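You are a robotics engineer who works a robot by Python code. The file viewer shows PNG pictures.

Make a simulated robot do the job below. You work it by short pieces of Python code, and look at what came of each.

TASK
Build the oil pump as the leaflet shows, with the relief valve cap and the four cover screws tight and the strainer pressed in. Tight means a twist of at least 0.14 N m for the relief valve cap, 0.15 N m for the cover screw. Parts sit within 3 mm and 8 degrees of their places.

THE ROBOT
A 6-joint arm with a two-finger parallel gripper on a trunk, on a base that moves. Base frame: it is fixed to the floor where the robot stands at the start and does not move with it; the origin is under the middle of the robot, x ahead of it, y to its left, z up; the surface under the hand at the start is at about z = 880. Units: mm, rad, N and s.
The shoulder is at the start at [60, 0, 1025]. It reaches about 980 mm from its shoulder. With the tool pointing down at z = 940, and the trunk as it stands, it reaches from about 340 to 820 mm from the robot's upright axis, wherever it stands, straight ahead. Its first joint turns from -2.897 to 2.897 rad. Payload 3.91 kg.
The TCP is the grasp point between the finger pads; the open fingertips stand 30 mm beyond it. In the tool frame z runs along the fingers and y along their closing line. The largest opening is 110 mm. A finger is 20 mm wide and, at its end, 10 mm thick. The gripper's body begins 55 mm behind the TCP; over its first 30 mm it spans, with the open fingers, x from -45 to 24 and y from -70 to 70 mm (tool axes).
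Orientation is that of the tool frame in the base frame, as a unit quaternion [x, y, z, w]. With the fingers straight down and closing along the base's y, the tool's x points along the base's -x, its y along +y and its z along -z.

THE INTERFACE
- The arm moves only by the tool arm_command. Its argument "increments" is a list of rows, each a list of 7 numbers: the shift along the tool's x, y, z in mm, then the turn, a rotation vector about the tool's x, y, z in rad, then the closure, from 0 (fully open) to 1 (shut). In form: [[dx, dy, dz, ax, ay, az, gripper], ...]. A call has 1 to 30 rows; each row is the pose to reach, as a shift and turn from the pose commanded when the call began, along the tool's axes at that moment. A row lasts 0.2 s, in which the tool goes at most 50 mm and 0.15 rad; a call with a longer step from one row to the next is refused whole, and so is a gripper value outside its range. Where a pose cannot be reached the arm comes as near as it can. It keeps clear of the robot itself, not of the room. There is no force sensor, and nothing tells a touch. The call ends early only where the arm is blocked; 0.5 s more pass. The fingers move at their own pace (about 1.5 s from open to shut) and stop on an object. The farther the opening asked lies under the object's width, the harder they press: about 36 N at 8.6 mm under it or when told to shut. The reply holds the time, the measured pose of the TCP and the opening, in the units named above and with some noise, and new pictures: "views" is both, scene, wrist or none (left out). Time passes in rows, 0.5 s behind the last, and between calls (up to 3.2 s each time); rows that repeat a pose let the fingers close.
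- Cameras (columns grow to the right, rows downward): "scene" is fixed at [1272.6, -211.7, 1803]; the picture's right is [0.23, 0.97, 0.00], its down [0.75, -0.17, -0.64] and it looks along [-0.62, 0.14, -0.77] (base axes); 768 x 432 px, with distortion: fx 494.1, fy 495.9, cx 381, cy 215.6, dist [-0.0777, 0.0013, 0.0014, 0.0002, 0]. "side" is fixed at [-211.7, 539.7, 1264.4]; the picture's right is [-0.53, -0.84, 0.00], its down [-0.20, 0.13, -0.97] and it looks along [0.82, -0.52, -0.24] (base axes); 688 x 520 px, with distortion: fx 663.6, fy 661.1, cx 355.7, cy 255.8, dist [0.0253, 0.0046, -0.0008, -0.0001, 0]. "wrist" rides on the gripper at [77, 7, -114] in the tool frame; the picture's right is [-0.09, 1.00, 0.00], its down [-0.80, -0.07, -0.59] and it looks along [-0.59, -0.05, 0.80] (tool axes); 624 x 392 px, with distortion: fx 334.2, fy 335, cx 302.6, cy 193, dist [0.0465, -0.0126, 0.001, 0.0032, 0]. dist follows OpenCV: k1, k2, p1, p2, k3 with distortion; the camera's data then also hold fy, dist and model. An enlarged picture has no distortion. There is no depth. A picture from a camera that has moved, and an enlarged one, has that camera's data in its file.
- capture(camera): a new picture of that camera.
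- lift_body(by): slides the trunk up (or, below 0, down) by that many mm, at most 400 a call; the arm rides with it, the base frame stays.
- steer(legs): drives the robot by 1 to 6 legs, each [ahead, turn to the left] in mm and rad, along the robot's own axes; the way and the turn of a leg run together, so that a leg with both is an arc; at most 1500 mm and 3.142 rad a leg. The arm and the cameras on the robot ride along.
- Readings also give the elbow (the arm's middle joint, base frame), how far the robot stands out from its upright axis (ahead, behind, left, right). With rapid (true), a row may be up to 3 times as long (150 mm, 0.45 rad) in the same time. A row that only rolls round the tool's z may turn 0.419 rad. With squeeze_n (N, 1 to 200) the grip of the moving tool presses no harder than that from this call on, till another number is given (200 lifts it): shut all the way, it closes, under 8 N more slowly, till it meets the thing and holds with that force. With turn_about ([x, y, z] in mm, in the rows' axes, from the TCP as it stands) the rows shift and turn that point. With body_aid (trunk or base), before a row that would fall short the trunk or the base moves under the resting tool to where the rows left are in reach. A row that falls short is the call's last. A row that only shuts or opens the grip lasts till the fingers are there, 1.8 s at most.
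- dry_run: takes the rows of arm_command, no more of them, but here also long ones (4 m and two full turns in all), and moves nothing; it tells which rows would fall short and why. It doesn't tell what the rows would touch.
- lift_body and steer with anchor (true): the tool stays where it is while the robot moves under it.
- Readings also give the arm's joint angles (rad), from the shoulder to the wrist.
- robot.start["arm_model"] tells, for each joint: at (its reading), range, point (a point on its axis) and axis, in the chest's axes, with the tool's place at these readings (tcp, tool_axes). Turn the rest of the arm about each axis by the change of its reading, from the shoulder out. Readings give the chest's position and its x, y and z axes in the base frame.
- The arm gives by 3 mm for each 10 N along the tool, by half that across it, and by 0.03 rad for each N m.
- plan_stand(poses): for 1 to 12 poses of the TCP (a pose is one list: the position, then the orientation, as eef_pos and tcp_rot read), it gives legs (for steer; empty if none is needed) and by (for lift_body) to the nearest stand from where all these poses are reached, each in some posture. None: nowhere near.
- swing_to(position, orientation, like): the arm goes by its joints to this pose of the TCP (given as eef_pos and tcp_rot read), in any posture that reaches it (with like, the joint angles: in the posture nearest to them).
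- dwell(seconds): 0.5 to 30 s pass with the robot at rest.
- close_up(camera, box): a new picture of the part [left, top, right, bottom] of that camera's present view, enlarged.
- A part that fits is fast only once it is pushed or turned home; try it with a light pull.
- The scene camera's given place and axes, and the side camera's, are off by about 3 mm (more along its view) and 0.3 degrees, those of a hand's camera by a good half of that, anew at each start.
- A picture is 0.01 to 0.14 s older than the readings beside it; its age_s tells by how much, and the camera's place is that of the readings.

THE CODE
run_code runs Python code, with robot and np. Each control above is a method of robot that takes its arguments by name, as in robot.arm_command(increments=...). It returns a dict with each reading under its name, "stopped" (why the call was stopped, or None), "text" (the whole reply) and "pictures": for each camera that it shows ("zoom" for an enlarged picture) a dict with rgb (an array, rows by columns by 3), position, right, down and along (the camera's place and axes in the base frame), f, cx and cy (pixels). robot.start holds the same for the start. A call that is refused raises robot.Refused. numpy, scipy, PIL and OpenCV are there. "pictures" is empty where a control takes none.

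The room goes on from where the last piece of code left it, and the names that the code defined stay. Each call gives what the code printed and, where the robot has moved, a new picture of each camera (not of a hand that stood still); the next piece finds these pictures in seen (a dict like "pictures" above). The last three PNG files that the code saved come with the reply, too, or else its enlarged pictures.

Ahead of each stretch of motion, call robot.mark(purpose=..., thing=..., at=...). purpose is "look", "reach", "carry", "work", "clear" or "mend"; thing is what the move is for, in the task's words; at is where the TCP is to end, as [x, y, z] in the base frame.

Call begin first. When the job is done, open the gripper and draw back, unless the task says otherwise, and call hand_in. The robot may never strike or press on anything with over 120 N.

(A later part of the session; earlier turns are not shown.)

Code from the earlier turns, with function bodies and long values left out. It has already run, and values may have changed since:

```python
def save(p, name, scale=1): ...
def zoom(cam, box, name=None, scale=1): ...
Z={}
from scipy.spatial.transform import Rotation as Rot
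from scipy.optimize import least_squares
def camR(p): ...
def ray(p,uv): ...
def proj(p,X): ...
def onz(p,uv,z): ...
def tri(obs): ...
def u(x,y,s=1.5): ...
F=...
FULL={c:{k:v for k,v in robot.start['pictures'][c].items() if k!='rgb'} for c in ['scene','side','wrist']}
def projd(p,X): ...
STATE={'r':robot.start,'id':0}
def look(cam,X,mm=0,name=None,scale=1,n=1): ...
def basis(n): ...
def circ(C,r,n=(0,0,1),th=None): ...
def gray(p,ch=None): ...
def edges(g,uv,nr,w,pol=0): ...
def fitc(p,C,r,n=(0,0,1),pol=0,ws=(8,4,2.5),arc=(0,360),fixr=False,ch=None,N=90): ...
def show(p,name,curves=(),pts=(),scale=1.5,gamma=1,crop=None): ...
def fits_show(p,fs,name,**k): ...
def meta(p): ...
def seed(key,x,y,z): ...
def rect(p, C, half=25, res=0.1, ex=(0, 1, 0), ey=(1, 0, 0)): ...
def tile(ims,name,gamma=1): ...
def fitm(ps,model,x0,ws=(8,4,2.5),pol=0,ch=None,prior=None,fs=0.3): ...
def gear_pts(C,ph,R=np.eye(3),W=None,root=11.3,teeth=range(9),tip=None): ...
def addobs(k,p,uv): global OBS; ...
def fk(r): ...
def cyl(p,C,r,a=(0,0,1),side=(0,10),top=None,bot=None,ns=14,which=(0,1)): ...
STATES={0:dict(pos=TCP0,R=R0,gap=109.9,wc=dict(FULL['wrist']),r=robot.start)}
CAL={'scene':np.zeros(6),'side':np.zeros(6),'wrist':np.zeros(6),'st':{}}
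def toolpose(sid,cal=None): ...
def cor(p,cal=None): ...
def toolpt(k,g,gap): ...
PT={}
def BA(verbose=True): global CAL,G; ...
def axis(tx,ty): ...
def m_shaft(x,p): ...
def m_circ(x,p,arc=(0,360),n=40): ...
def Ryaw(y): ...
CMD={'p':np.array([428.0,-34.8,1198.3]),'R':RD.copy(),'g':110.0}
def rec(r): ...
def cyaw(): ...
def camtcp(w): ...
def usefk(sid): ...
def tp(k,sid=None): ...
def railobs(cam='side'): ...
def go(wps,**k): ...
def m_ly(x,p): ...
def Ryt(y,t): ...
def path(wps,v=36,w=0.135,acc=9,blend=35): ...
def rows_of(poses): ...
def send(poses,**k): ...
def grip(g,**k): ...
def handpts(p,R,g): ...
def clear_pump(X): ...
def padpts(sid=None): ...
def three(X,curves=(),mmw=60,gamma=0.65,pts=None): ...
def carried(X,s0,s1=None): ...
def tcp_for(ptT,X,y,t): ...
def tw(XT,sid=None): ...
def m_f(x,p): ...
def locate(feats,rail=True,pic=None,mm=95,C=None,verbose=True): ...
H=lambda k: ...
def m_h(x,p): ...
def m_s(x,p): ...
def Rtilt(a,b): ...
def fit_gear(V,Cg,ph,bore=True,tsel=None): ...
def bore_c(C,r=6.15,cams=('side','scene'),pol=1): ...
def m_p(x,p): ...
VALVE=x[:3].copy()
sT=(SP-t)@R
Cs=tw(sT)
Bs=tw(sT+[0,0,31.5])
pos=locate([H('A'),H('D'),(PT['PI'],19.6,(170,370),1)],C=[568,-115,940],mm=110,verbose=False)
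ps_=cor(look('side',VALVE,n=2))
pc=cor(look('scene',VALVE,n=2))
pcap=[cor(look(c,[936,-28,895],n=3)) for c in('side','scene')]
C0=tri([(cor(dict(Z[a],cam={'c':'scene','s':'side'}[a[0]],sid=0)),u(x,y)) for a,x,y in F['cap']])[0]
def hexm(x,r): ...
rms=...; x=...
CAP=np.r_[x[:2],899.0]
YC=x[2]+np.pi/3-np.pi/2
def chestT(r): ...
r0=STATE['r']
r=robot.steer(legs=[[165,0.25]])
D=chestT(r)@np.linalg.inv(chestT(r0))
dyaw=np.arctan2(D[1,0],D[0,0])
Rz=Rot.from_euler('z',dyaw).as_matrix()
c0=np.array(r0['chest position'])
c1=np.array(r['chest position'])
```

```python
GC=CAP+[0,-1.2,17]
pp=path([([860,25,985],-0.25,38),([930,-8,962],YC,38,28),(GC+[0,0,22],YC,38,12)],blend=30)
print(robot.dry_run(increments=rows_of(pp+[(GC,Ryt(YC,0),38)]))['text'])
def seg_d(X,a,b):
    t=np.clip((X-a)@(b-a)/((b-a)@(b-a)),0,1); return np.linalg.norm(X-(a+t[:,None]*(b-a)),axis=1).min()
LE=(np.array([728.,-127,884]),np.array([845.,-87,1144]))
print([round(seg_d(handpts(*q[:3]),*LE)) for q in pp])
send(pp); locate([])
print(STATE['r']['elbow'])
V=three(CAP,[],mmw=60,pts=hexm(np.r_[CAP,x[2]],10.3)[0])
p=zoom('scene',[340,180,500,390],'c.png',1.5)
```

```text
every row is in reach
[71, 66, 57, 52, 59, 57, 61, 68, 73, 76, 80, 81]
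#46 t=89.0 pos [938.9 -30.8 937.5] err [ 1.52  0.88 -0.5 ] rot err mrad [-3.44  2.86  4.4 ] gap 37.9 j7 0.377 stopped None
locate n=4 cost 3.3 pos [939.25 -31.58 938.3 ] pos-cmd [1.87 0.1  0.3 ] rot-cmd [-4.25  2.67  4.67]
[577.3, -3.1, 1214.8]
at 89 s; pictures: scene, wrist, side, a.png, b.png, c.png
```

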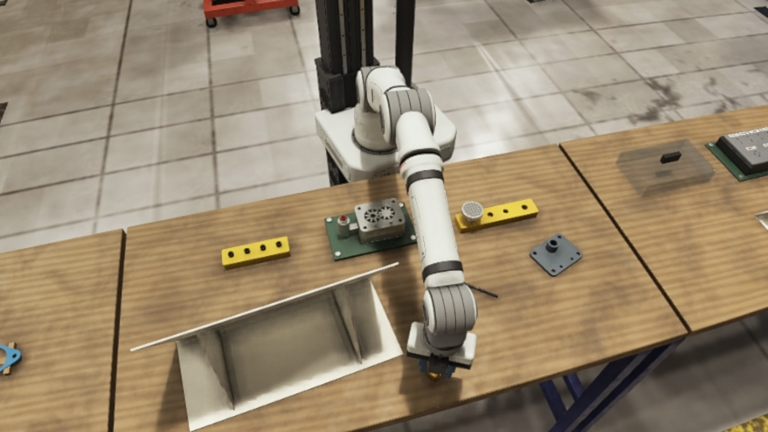

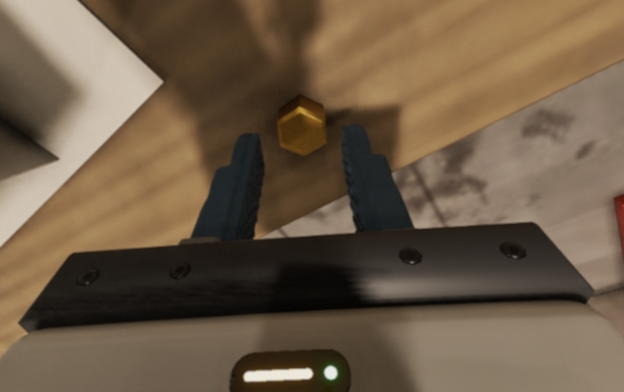

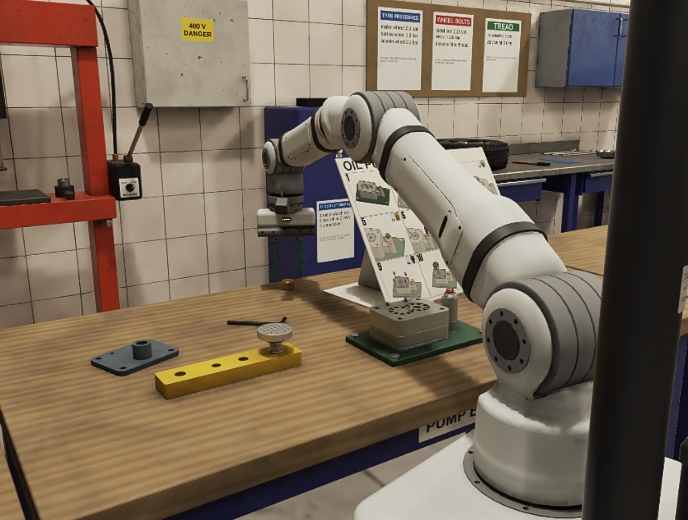

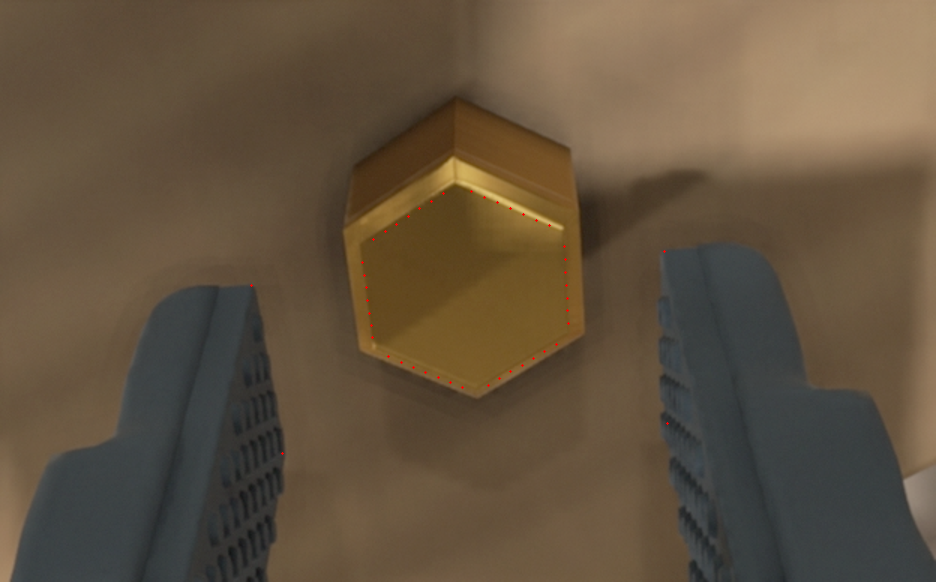

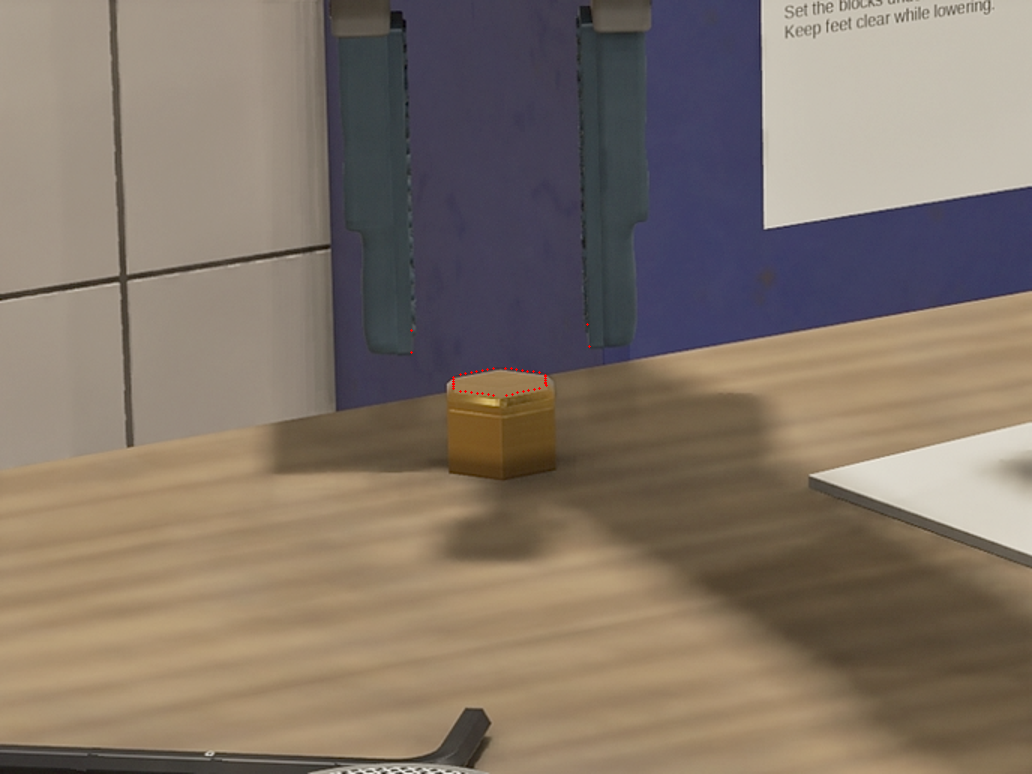

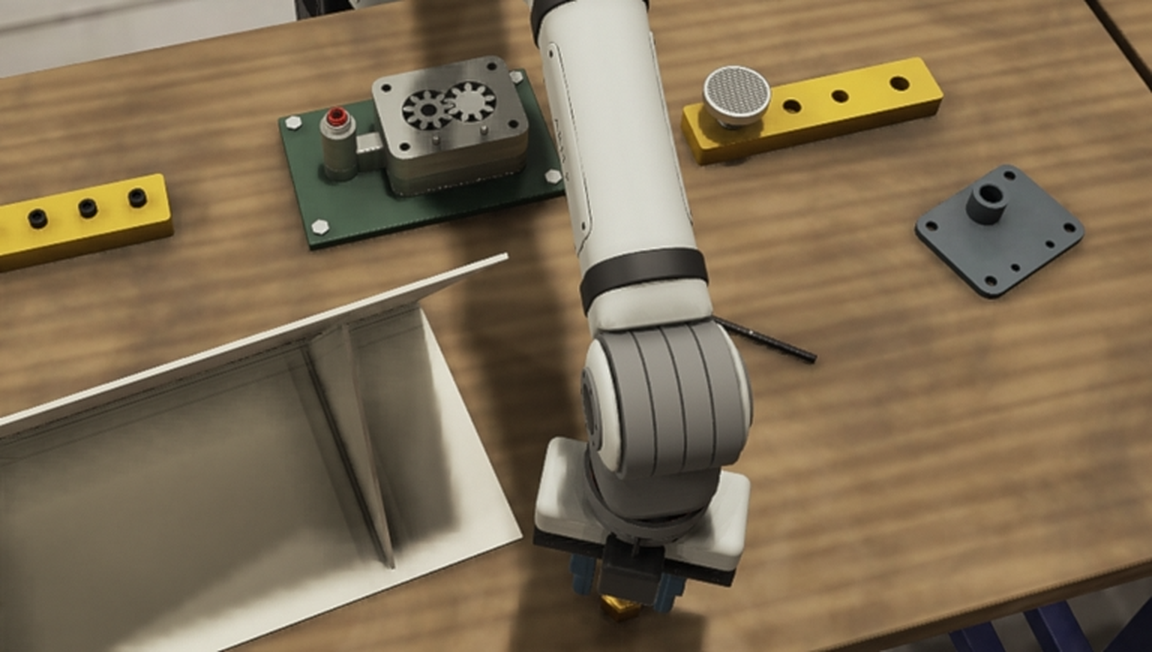

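```python
xc=x.copy(); q=cor(V['wrist'])
y,rms,e=fitm([q],lambda x,p:hexm(np.r_[x[:2],899.0,x[2]],x[3]),[CAP[0]-0.5,CAP[1]+0.2,xc[2],10.3],ws=(5,3,2)); print(y,np.degrees(y[2]),rms)
t,R=toolpose(STATE['id']); off=np.r_[y[:2],899]-t; print('offset',off, off@R)
go([(CMD['p']+[off[0],off[1],-22.3],YC-0.004,36,7)])
grip(0); SG=STATE['id']; locate([])
q=cor(look('wrist',CAP,50,n=2)); t,R=toolpose(SG)
y,rms,e=fitm([q],lambda x,p:hexm(np.r_[x[:2],899.0,x[2]],x[3]),[t[0],t[1],xc[2],10.3],ws=(8,3,2),prior=lambda x:(x[3]-10.3)*30); print(y,np.degrees(y[2]),rms)
capT=(np.r_[y[:2],899]-t)@R; print('cap top in tool',capT)
show(q,'a.png',pts=proj(q,hexm(np.r_[y[:2],899,y[2]],y[3])[0]),gamma=.6)
```

```text
[936.99 -30.22   0.06  10.43] 3.5304177047901613 0.371065487704272
offset [ -2.26   1.36 -39.3 ] [ 2.61  0.43 39.29]
#47 t=90.8 pos [935.4 -28.7 915.5] err [ 0.29  1.62 -0.2 ] rot err mrad [-4.93  5.27  0.15] gap 36.7 j7 0.389 stopped None
   fk [935.92 -29.91 915.62] fk-cmd [ 0.8   0.4  -0.08]
#48 t=91.3 pos [935.6 -28.7 915.4] err [ 0.49  1.62 -0.3 ] rot err mrad [-2.52  6.76  0.15] gap 23.6 j7 0.389 stopped None
locate n=4 cost 3.9 pos [937.18 -28.94 915.73] pos-cmd [2.06 1.38 0.03] rot-cmd [-4.03  5.87  0.92]
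[937.83 -29.35   0.07  10.69] 3.7810754647028366 1.7763726997824592
cap top in tool [-0.83  0.03 16.73]
at 91 s; pictures: scene, wrist, side, a.png
```

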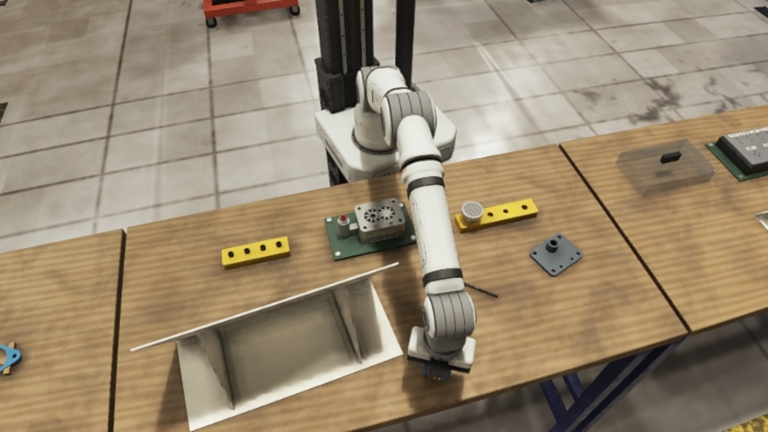

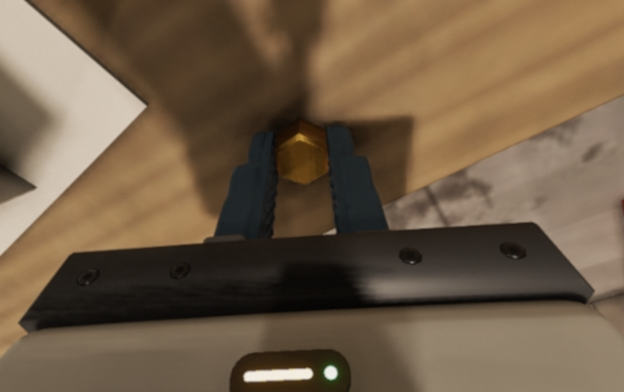

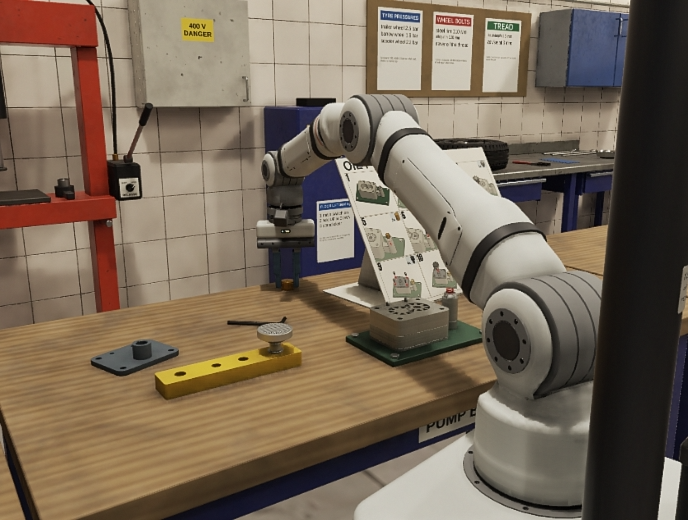

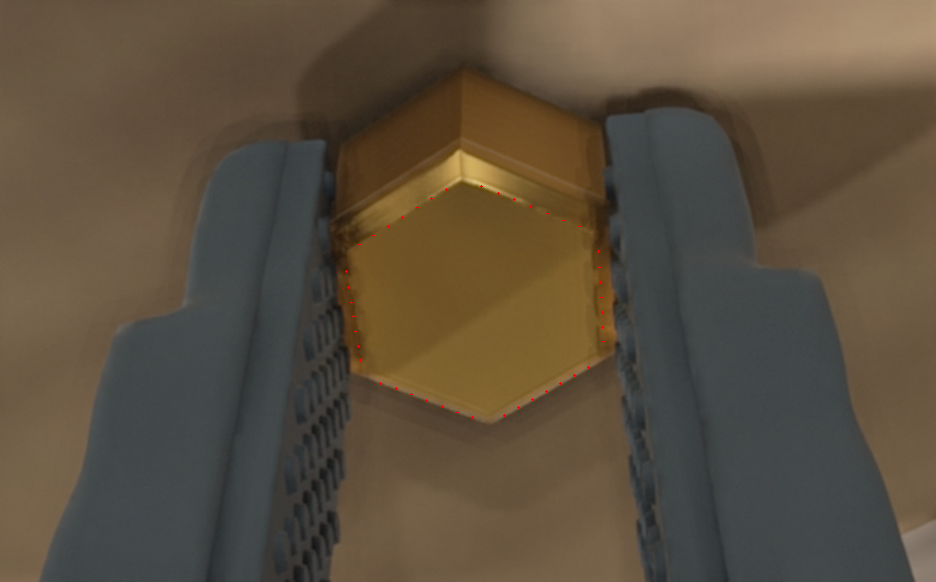

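```python
capT=np.array([-0.55,0,16.73]); Y0=2.40
def about(C,z,yaw,offT): return np.r_[np.array(C[:2])-(Ryaw(yaw)@np.r_[offT[:2],0])[:2],z]
BIAS=np.array([0.8,0.8,0.3])
end=about(VALVE,994.5,Y0,capT)-BIAS
pp=path([(CMD['p']+[-2,6,40],YC,0,18),([880,28,995],YC+0.05,0),([760,25,1025],0.3,0),([640,-60,1028],1.35,0),([end[0]+3,end[1]+4,1018],Y0-0.1,0),(end,Y0,0,8)],w=0.14,blend=30)
print(len(pp),robot.dry_run(increments=rows_of(pp[:30]))['text'])
print([round(seg_d(handpts(*q[:2],24),*LE)) for q in pp]); print([round(q[0][2]-36) for q in pp])
```

```text
30 every row is in reach
[87, 81, 72, 63, 60, 63, 55, 51, 52, 59, 65, 65, 66, 69, 75, 83, 94, 104, 110, 115, 121, 128, 136, 145, 152, 157, 157, 156, 155, 154]
[885, 899, 916, 930, 944, 959, 967, 973, 979, 984, 988, 989, 990, 990, 991, 991, 991, 992, 991, 990, 988, 987, 985, 984, 983, 981, 977, 970, 963, 958]
at 91 s; pictures: scene, wrist, side
```

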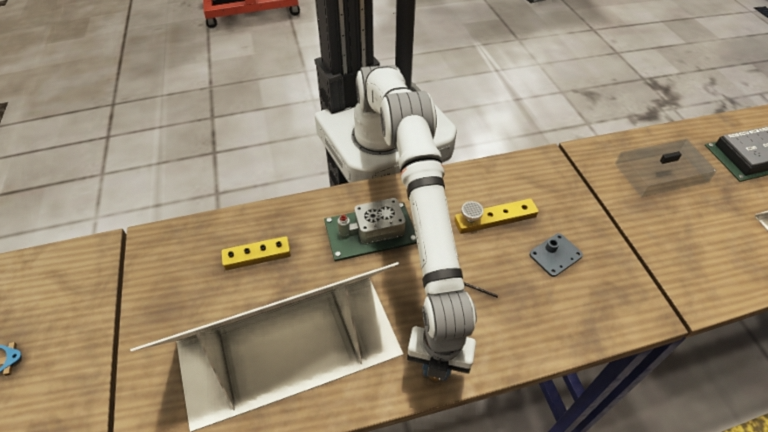

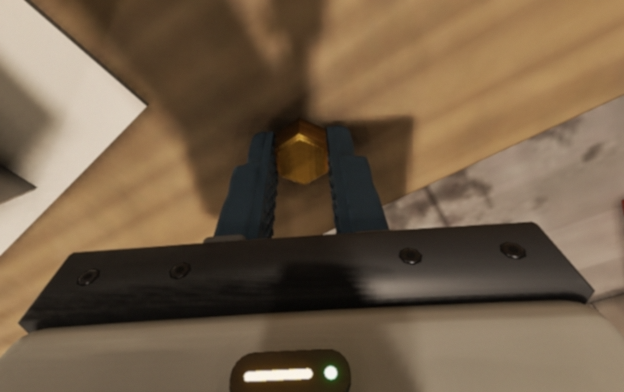

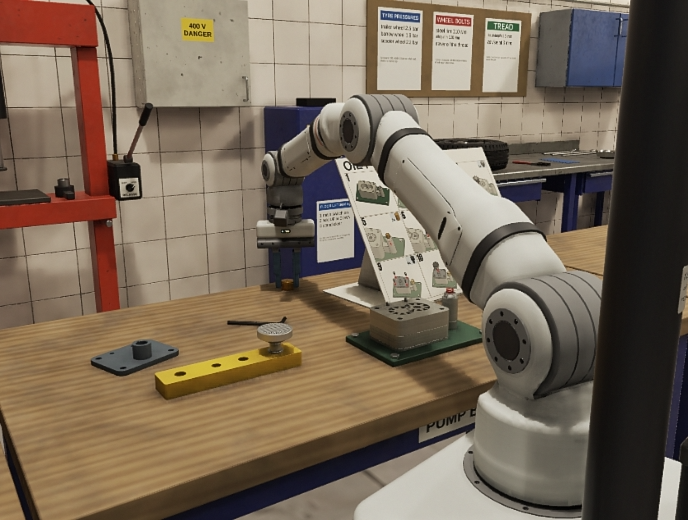

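```python
robot.mark(purpose='carry',thing='relief valve cap',at=[571.5,-139.0,983])
send(pp); print(STATE['r']['text'])
def hexedges(C,yaw,r=12.0):
    a=yaw+np.arange(7)*np.pi/3; return np.array(C)+r/np.cos(np.pi/6)*np.stack([np.cos(a),np.sin(a),0*a],1)
Cc=tw(capT)
V=three(Cc-[0,0,18],[hexedges(Cc,CMD['yaw'],10.3),hexedges(Cc-[0,0,19],CMD['yaw']),circ(VALVE-[0,0,8],12.9)],mmw=70)
```

```text
#49 t=97.8 pos [ 573.7 -139.9  994.2] err [2.61 0.32 0.  ] rot err mrad [-2.59 -1.14 -1.23] gap 23.6 j7 -2.838 stopped None
t: 97.8
eef_pos: [573.7, -139.9, 994.2]
tcp_rot: [0.932, -0.363, 0.001, 0.001]
finger_gap: 23.6
joint angles: [0.693, 0.119, 0.0, 2.182, -0.002, 0.84, -2.838]
elbow: [301.4, -12.5, 1421.1]
joints allow a turn about the tool's z of: [5.76, -0.175]
trunk travel left (down, up): [-450.0, 160.0]
robot x, y, heading: [166.7, 10.5, 0.259]
stands out: [417.0, 260.0, 263.0, 342.0]
chest position: [164.7, 8.8, 1024.8]
chest axes: [[0.9679, 0.2514, -0.0002], [-0.2514, 0.9679, 0.0001], [0.0002, 0.0, 1.0]]
at 98 s; pictures: scene, wrist, side, a.png, b.png, c.png
```

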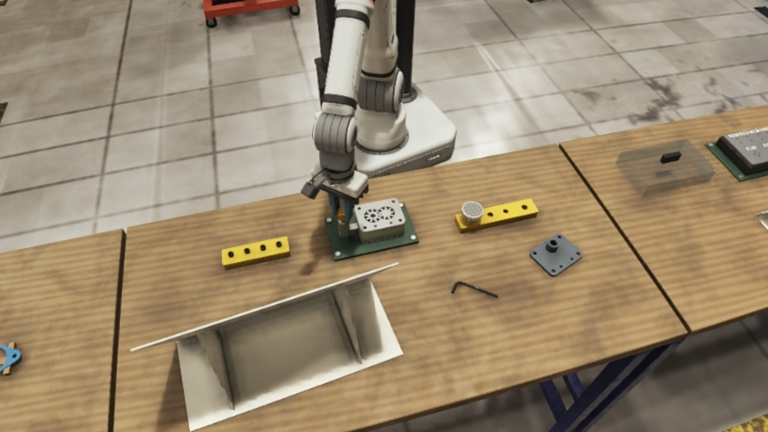

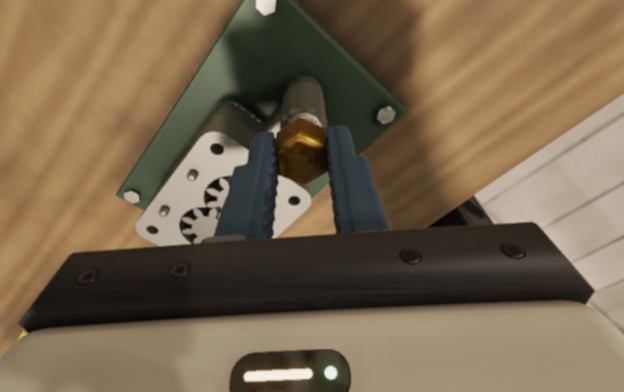

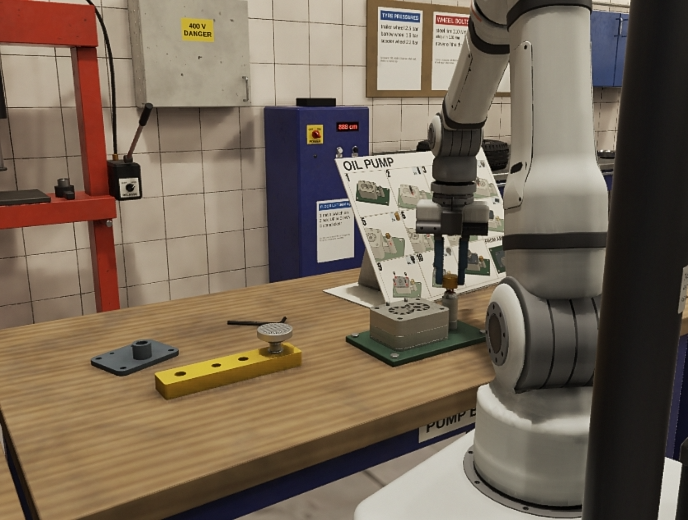

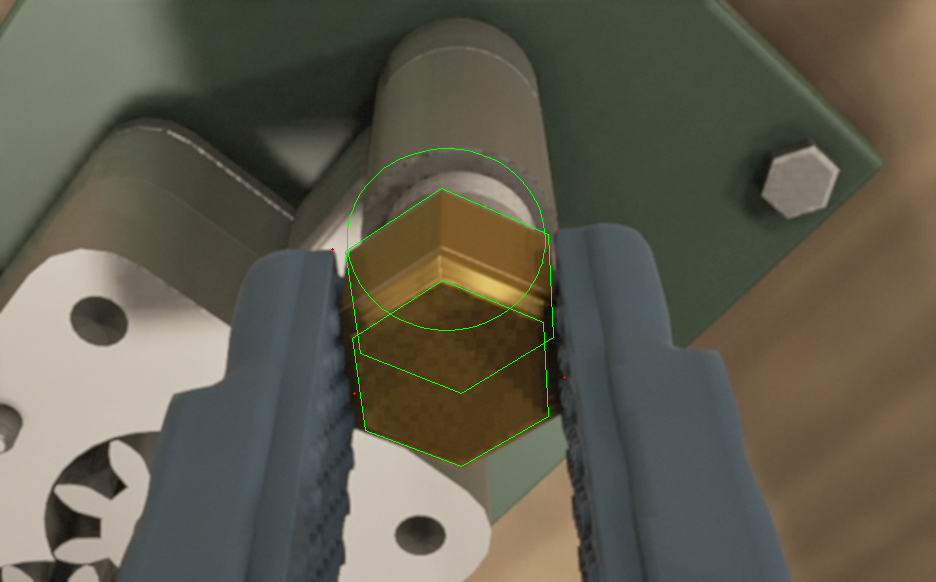

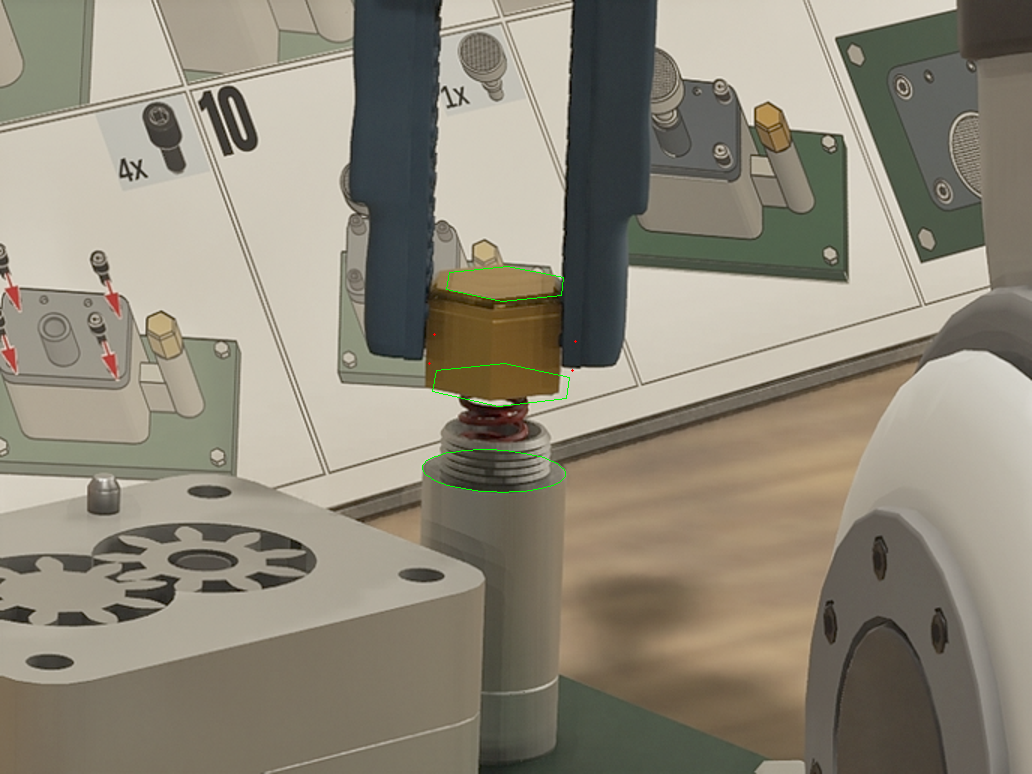

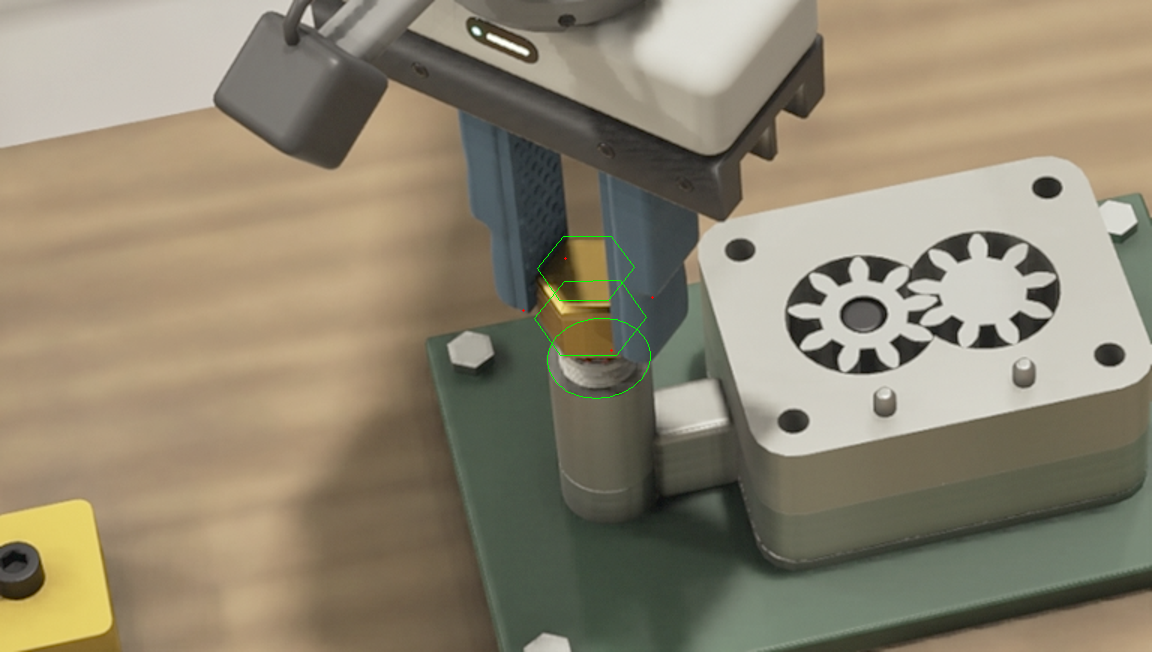

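```python
def locate(feats,rail=True,pic=None,mm=110,C=None,verbose=False,pass2=True):
    sid=STATE['id']; s=STATES[sid]; pics={}
    if feats: pics['wrist']=pic or look('wrist',np.mean([f[0] for f in feats],0) if C is None else C,mm)
    t,R=toolpose(sid); sides={}
    if rail:
        for cam in('side','scene'):
            v=FULL[cam]['position']-t; c=R[:,0]@v/np.linalg.norm(v)
            if abs(c)>0.35: sides[cam]=np.sign(c); pics[cam]=look(cam,t+R@[23.5*np.sign(c),0,-64])
    base=(s['pos'].copy(),s['R'].copy()); d=np.zeros(6); CAL['st'].pop(sid,None)
    for it,ws in enumerate([(16,6,2),(5,3,2)]):
        cal=dict(CAL,st={sid:d}); t,R=toolpose(sid,cal); ob=[]
        if feats:
            p=pics['wrist']; q=cor(p,cal)
            for X,r_,arc,pol in feats:
                uv=proj(q,X)
                if not(14<uv[0]<610 and 14<uv[1]<374): continue
                f=fitc(q,X,r_,pol=pol,arc=arc,ws=ws,fixr=True)
                if verbose and it: print('  w',(f['C']-X).round(2),round(f['rms'],2))
                if f['rms']<0.4 and np.linalg.norm(f['C']-X)<(3.5,0.6)[it]: ob.append(('w',p,X,f['uv']))
        for cam,sg in sides.items():
            p=pics[cam]; q=cor(p,cal)
            for i in range(4):
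                XT=toolpt('T_rail%d'%i,G,0)*[sg,1,1]; X=t+R@XT
                f=fitc(q,X,2.35,n=R[:,0]*sg,pol=1,ws=((7,3,2),(3,2))[it],fixr=True)
                if verbose and it: print('  ',cam,(f['C']-X).round(2),round(f['rms'],2))
                if f['rms']<0.3 and np.linalg.norm(f['C']-X)<(2.5,0.5)[it] and cam=='side': ob.append(('s',p,XT,f['uv']))
        def f(d):
            cal=dict(CAL,st={sid:d}); r=[d/[1,1,0.6,1.2,1.2,1.5]]; t,R=toolpose(sid,cal)
            for kind,p,X,uv in ob:
                q=cor(p,cal); Xw=X if kind=='w' else t+R@X
                r.append((proj(q,Xw)-uv)*((Xw-q['position'])@q['along'])/q['f']/(0.06 if kind=='w' else 0.12))
            return np.concatenate(r)
        o=least_squares(f,d,loss='soft_l1',f_scale=2); d=o.x
    s['pos'],s['R']=toolpose(sid,dict(CAL,st={sid:d})); s['loc']=True
    print('locate',''.join(o_[0] for o_ in ob),'cost %.1f'%o.cost,'pos',s['pos'],'pos-cmd',s['pos']-CMD['p'],'rot-cmd',Rot.from_matrix(s['R']@CMD['R'].T).as_rotvec()*1e3)
    return s['pos']
locate([H('A'),H('C'),H('D')],C=[570,-100,940],mm=100,verbose=True)
Cc=tw(capT); print(Cc,Cc-VALVE)
V=three(Cc-[0,0,18],[hexedges(Cc,CMD['yaw'],10.3),hexedges(Cc-[0,0,19],CMD['yaw']),circ(VALVE-[0,0,8],12.9)],mmw=70)
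```

```text
w [-0.03 -0.    0.  ] 0.19
  w [0.   0.02 0.  ] 0.15
  w [ 0.02 -0.02  0.  ] 0.1
   side [ 0.05  0.05 -0.03] 0.28
   side [ 0.03  0.03 -0.06] 0.26
   side [-0.02 -0.02  0.08] 0.18
   side [-0.06 -0.07  0.09] 0.17
   scene [-0.14 -0.15  1.09] 0.37
   scene [0.2  0.22 0.99] 0.38
   scene [0.24 0.26 1.26] 0.34
   scene [0.23 0.26 0.78] 0.53
locate wwwssss cost 3.2 pos [ 573.34 -139.49  994.55] pos-cmd [2.25 0.74 0.35] rot-cmd [-1.29 -0.21  0.47]
[ 572.94 -139.14  977.82] [ 1.45 -0.09 27.73]
at 98 s; pictures: a.png, b.png, c.png
```

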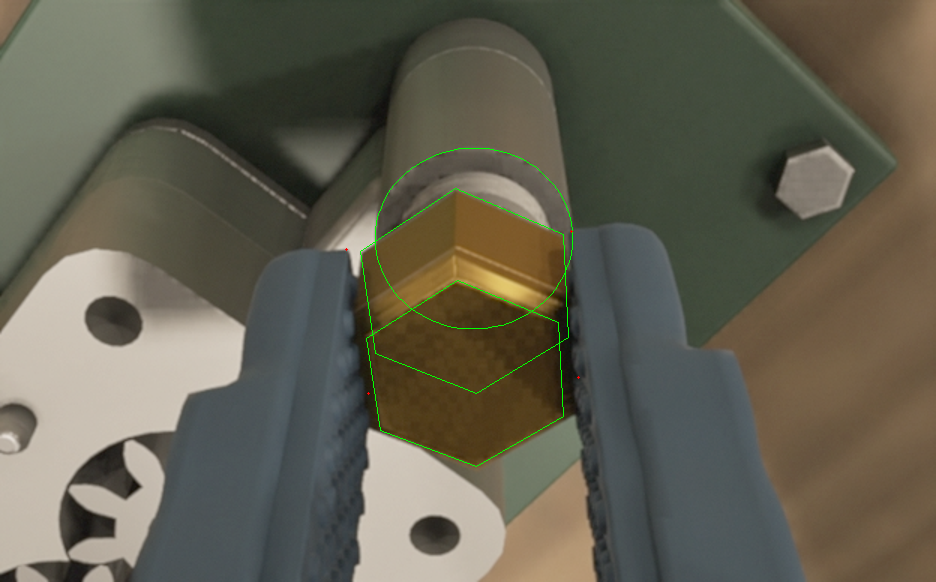

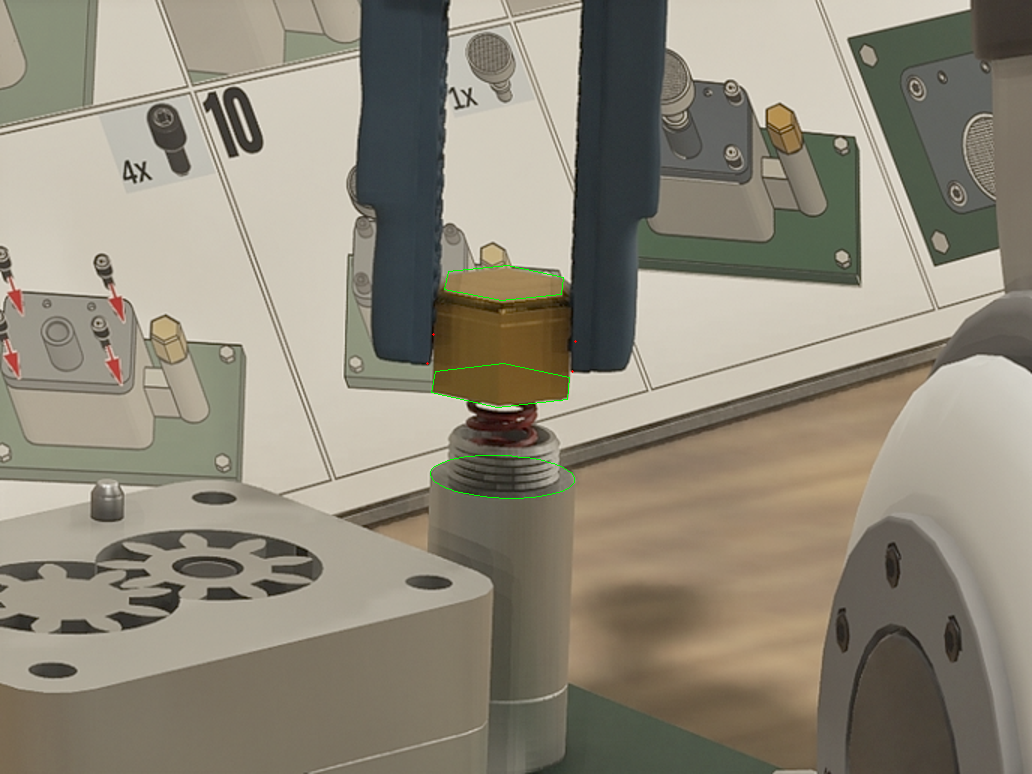

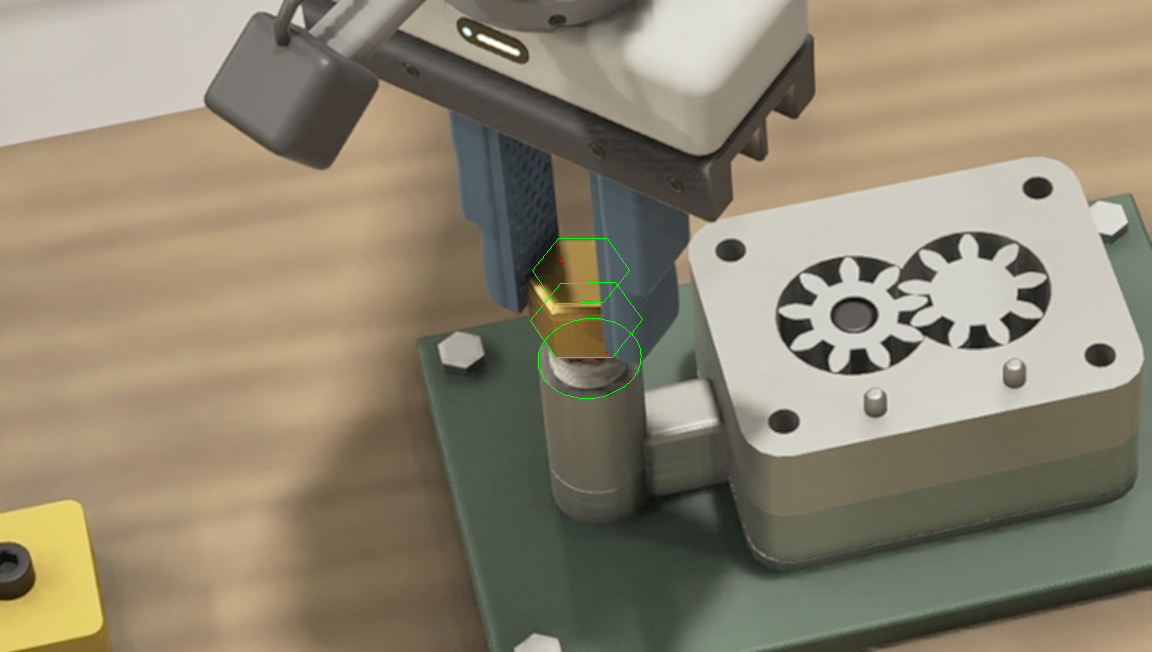

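```python
p0=CMD['p'].copy()
go([(p0+[-1.35,0.05,-3],Y0,0,3),(p0+[-1.35,0.05,-12],Y0,0,3)],blend=2)
def capstate(feats=None):
    locate(feats or [H('A'),H('C'),H('D')],C=[570,-100,940],mm=100)
    Cc=tw(capT); print('cap',Cc-VALVE,'bottom z',Cc[2]-19); return Cc
Cc=capstate()
V=three(Cc-[0,0,14],[hexedges(Cc,CMD['yaw'],10.3),hexedges(Cc-[0,0,19],CMD['yaw']),circ(VALVE-[0,0,8],12.9)],mmw=70)
```

```text
#50 t=99.0 pos [ 570.9 -139.5  984.1] err [1.16 0.67 1.9 ] rot err mrad [-2.59 -1.14 -1.23] gap 23.6 j7 -2.84 stopped None
   fk [ 570.79 -141.04  983.17] fk-cmd [ 1.05 -0.87  0.97]
locate wwwssss cost 3.0 pos [ 571.86 -139.7   983.72] pos-cmd [2.12 0.48 1.52] rot-cmd [-2.23 -2.13 -0.22]
cap [ 0.   -0.31 16.9 ] bottom z 947.9850664762317
at 99 s; pictures: scene, wrist, side, a.png, b.png, c.png
```

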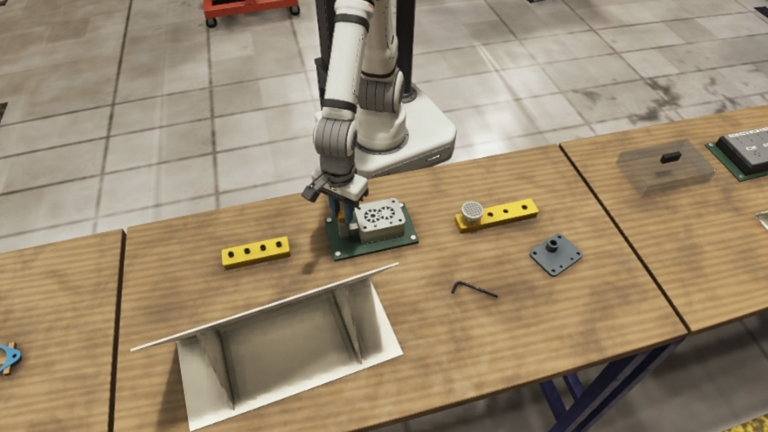

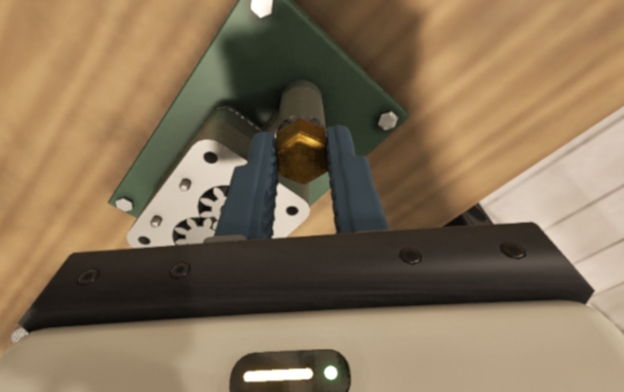

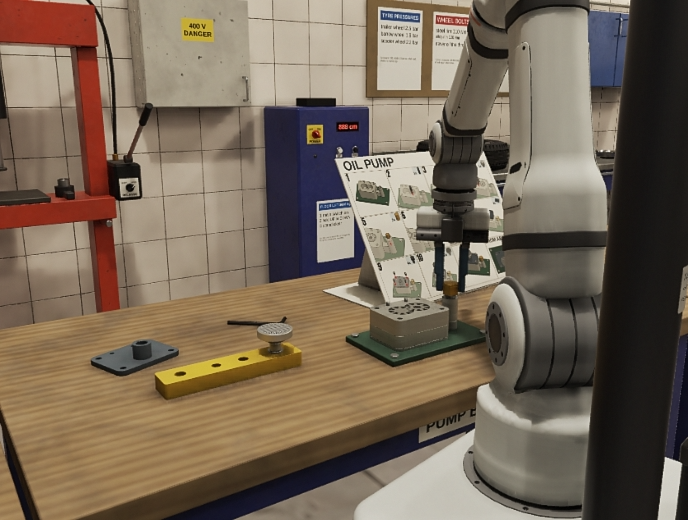

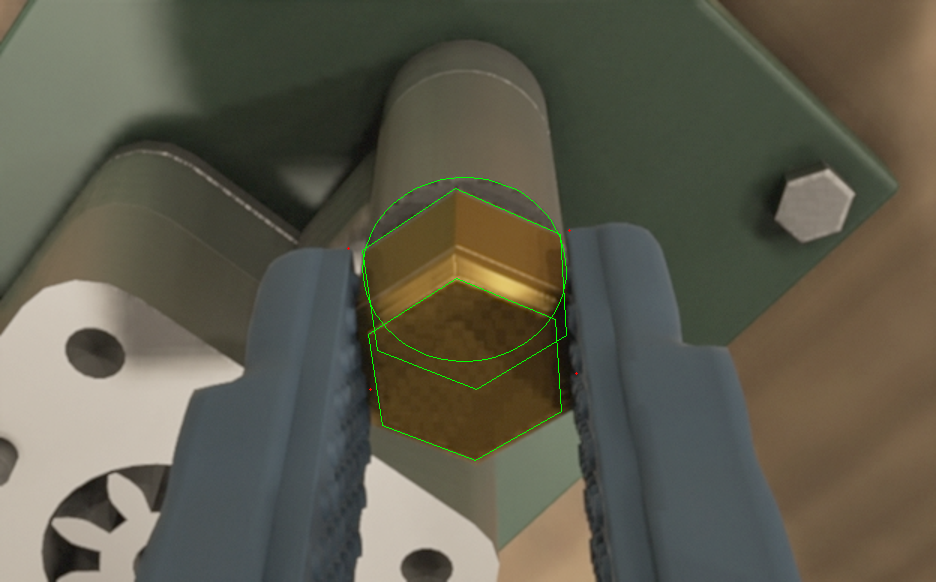

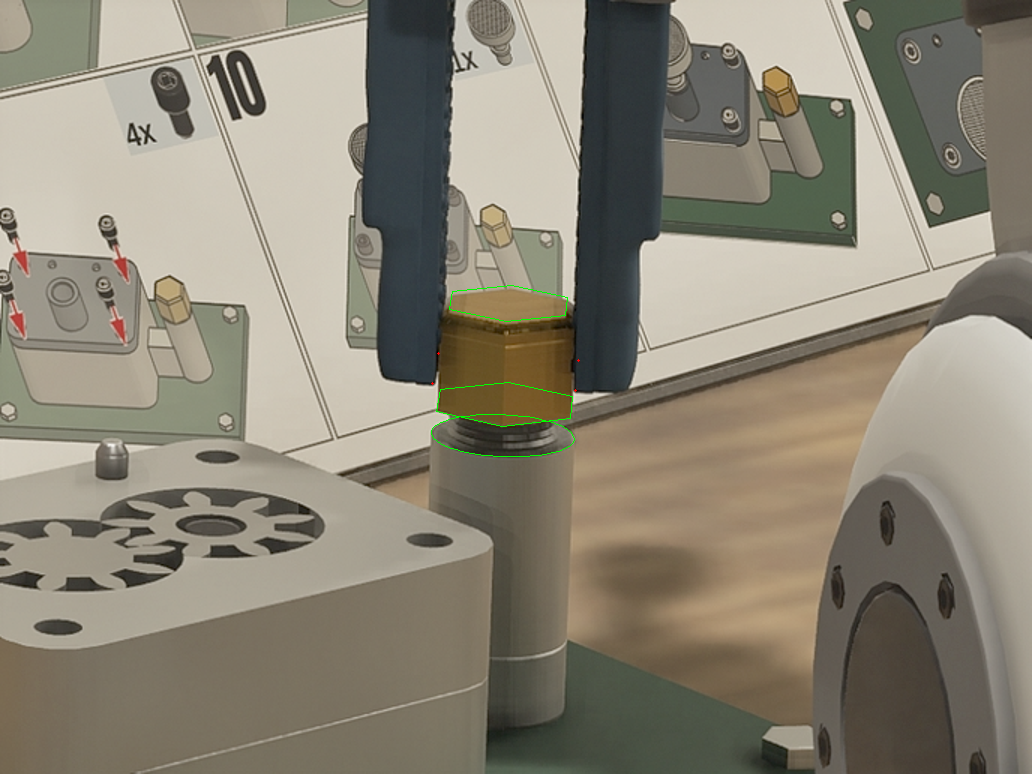

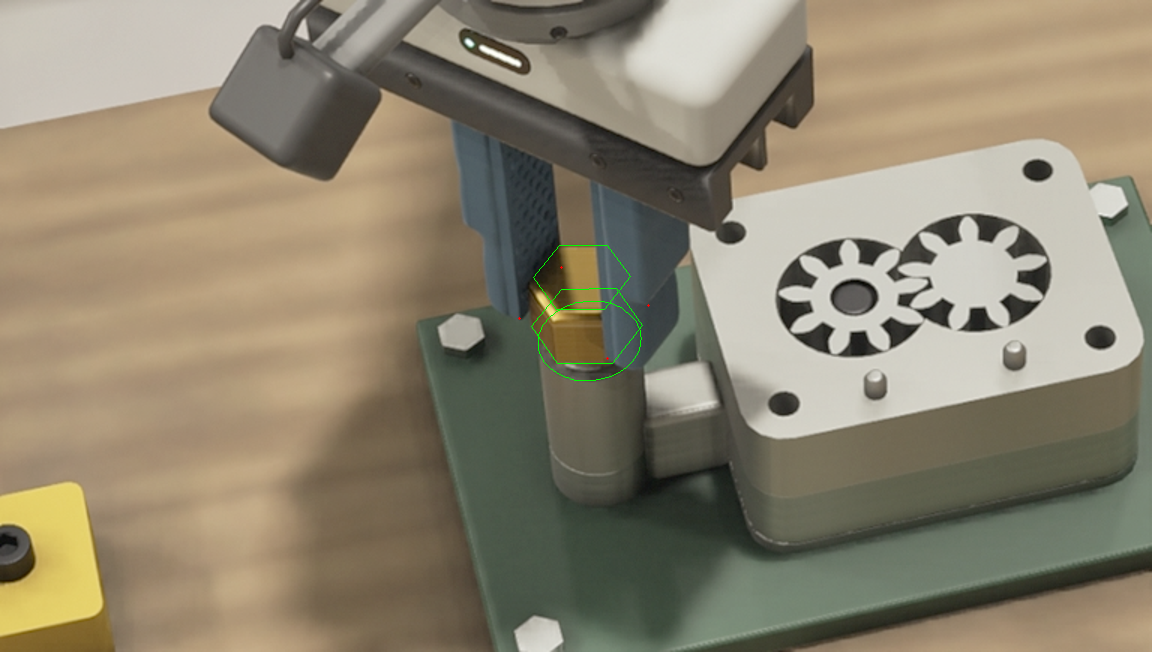

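```python
robot.mark(purpose='work',thing='relief valve cap',at=[571.5,-139.0,978])
go([(CMD['p']+[0,0.15,-3],Y0,0,2)])
Cc=capstate()
q=cor(look('side',Cc-[0,0,14])); show(q,'a.png',[hexedges(Cc,CMD['yaw'],10.3),hexedges(Cc-[0,0,19],CMD['yaw']),circ(VALVE-[0,0,8],12.9)],gamma=.6,scale=3,crop=(700,450,1350,1100))
```

```text
#51 t=99.6 pos [ 570.5 -139.   982.4] err [0.76 1.02 3.2 ] rot err mrad [-0.72 -1.86 -1.23] gap 23.6 j7 -2.841 stopped None
   fk [ 570.6  -140.71  982.21] fk-cmd [ 0.85 -0.68  3.01]
locate wwwssss cost 3.1 pos [ 571.77 -139.36  982.41] pos-cmd [2.03 0.67 3.21] rot-cmd [-1.11 -3.74 -0.24]
cap [-0.06  0.05 15.59] bottom z 946.6743613513598
at 100 s; pictures: scene, wrist, side, a.png
```

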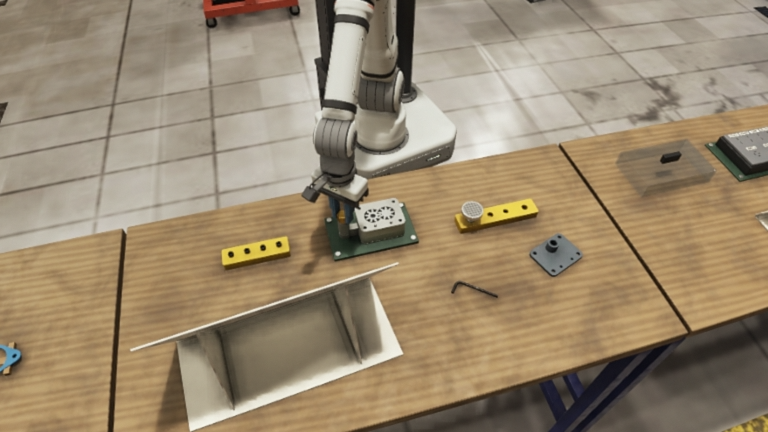

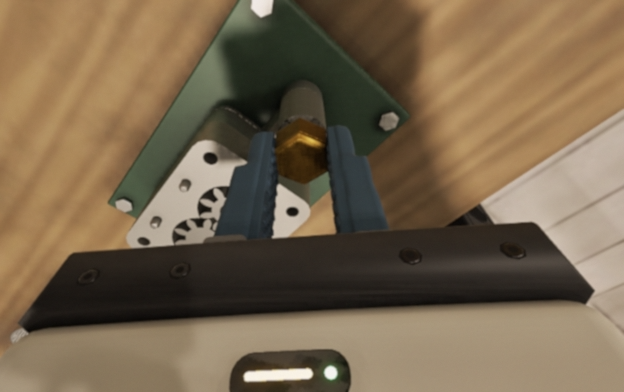

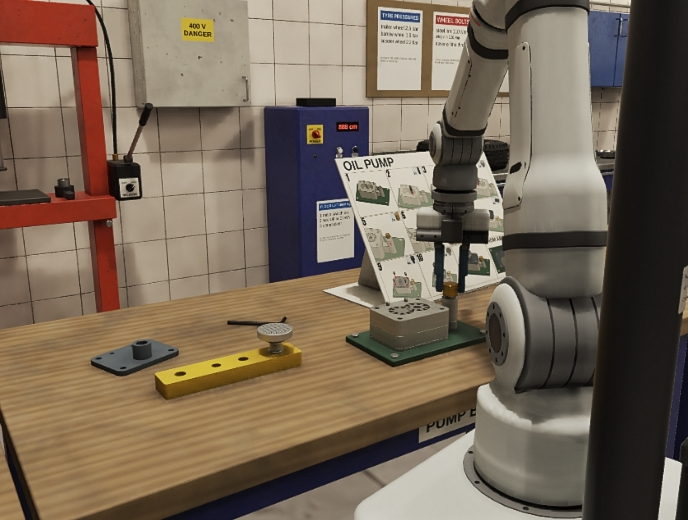

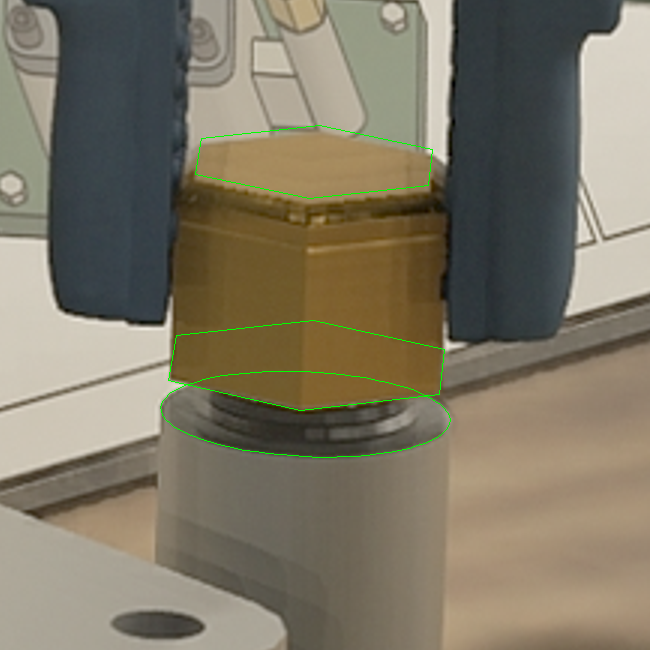

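```python
def turn(dyaw,offT,dz=0,step=0.3,g=None,shift=(0,0)):
    g=CMD['g'] if g is None else g
    C=CMD['p'][:2]+(CMD['R']@np.r_[offT[:2],0])[:2]; y0=CMD['yaw']; z0=CMD['p'][2]
    n=max(1,int(np.ceil(abs(dyaw)/step))); w=np.ones(n+1 if n>3 else n)
    if n>3: w[0]=w[-1]=0.5
    S=np.cumsum(w)/w.sum(); pp=[]
    for s_ in S:
        y=y0+dyaw*s_; pp.append((about(C+np.array(shift)*s_,z0+dz*s_,y,offT),Ryaw(y),g,y,0.))
    return pp
def twist():
    r=STATE['r']; j=r['joint angles']; hd=np.arctan2(r['chest axes'][0][1],r['chest axes'][0][0])
    e=(Rot.from_matrix(fk(r)[:3,:3]@CMD['R'].T).as_rotvec()[2])*1e3
    print('   twist lag (fk) mrad %.1f'%e); return e
pp=turn(-3.0,capT,dz=-0.75)
try: send(pp)
except robot.Refused as e:
    print('refused',e)
if abs(CMD['yaw']-Y0)>1:
    twist(); Cc=capstate([H('A'),H('B'),H('D')])
    V=three(Cc-[0,0,14],[hexedges(Cc,CMD['yaw'],10.3),hexedges(Cc-[0,0,19],CMD['yaw']),circ(VALVE-[0,0,8],12.9)],mmw=70)
```

```text
#52 t=102.2 pos [ 570.8 -138.6  980.5] err [1.92 0.74 2.05] rot err mrad [-0.73  4.41  3.3 ] gap 23.6 j7 0.161 stopped None
   twist lag (fk) mrad 2.2
locate wwssss cost 3.6 pos [ 571.17 -138.66  981.66] pos-cmd [2.29 0.69 3.21] rot-cmd [-0.38  4.01  4.5 ]
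cap [ 0.07  0.08 14.85] bottom z 945.9289834452808
at 102 s; pictures: scene, wrist, side, a.png, b.png, c.png
```

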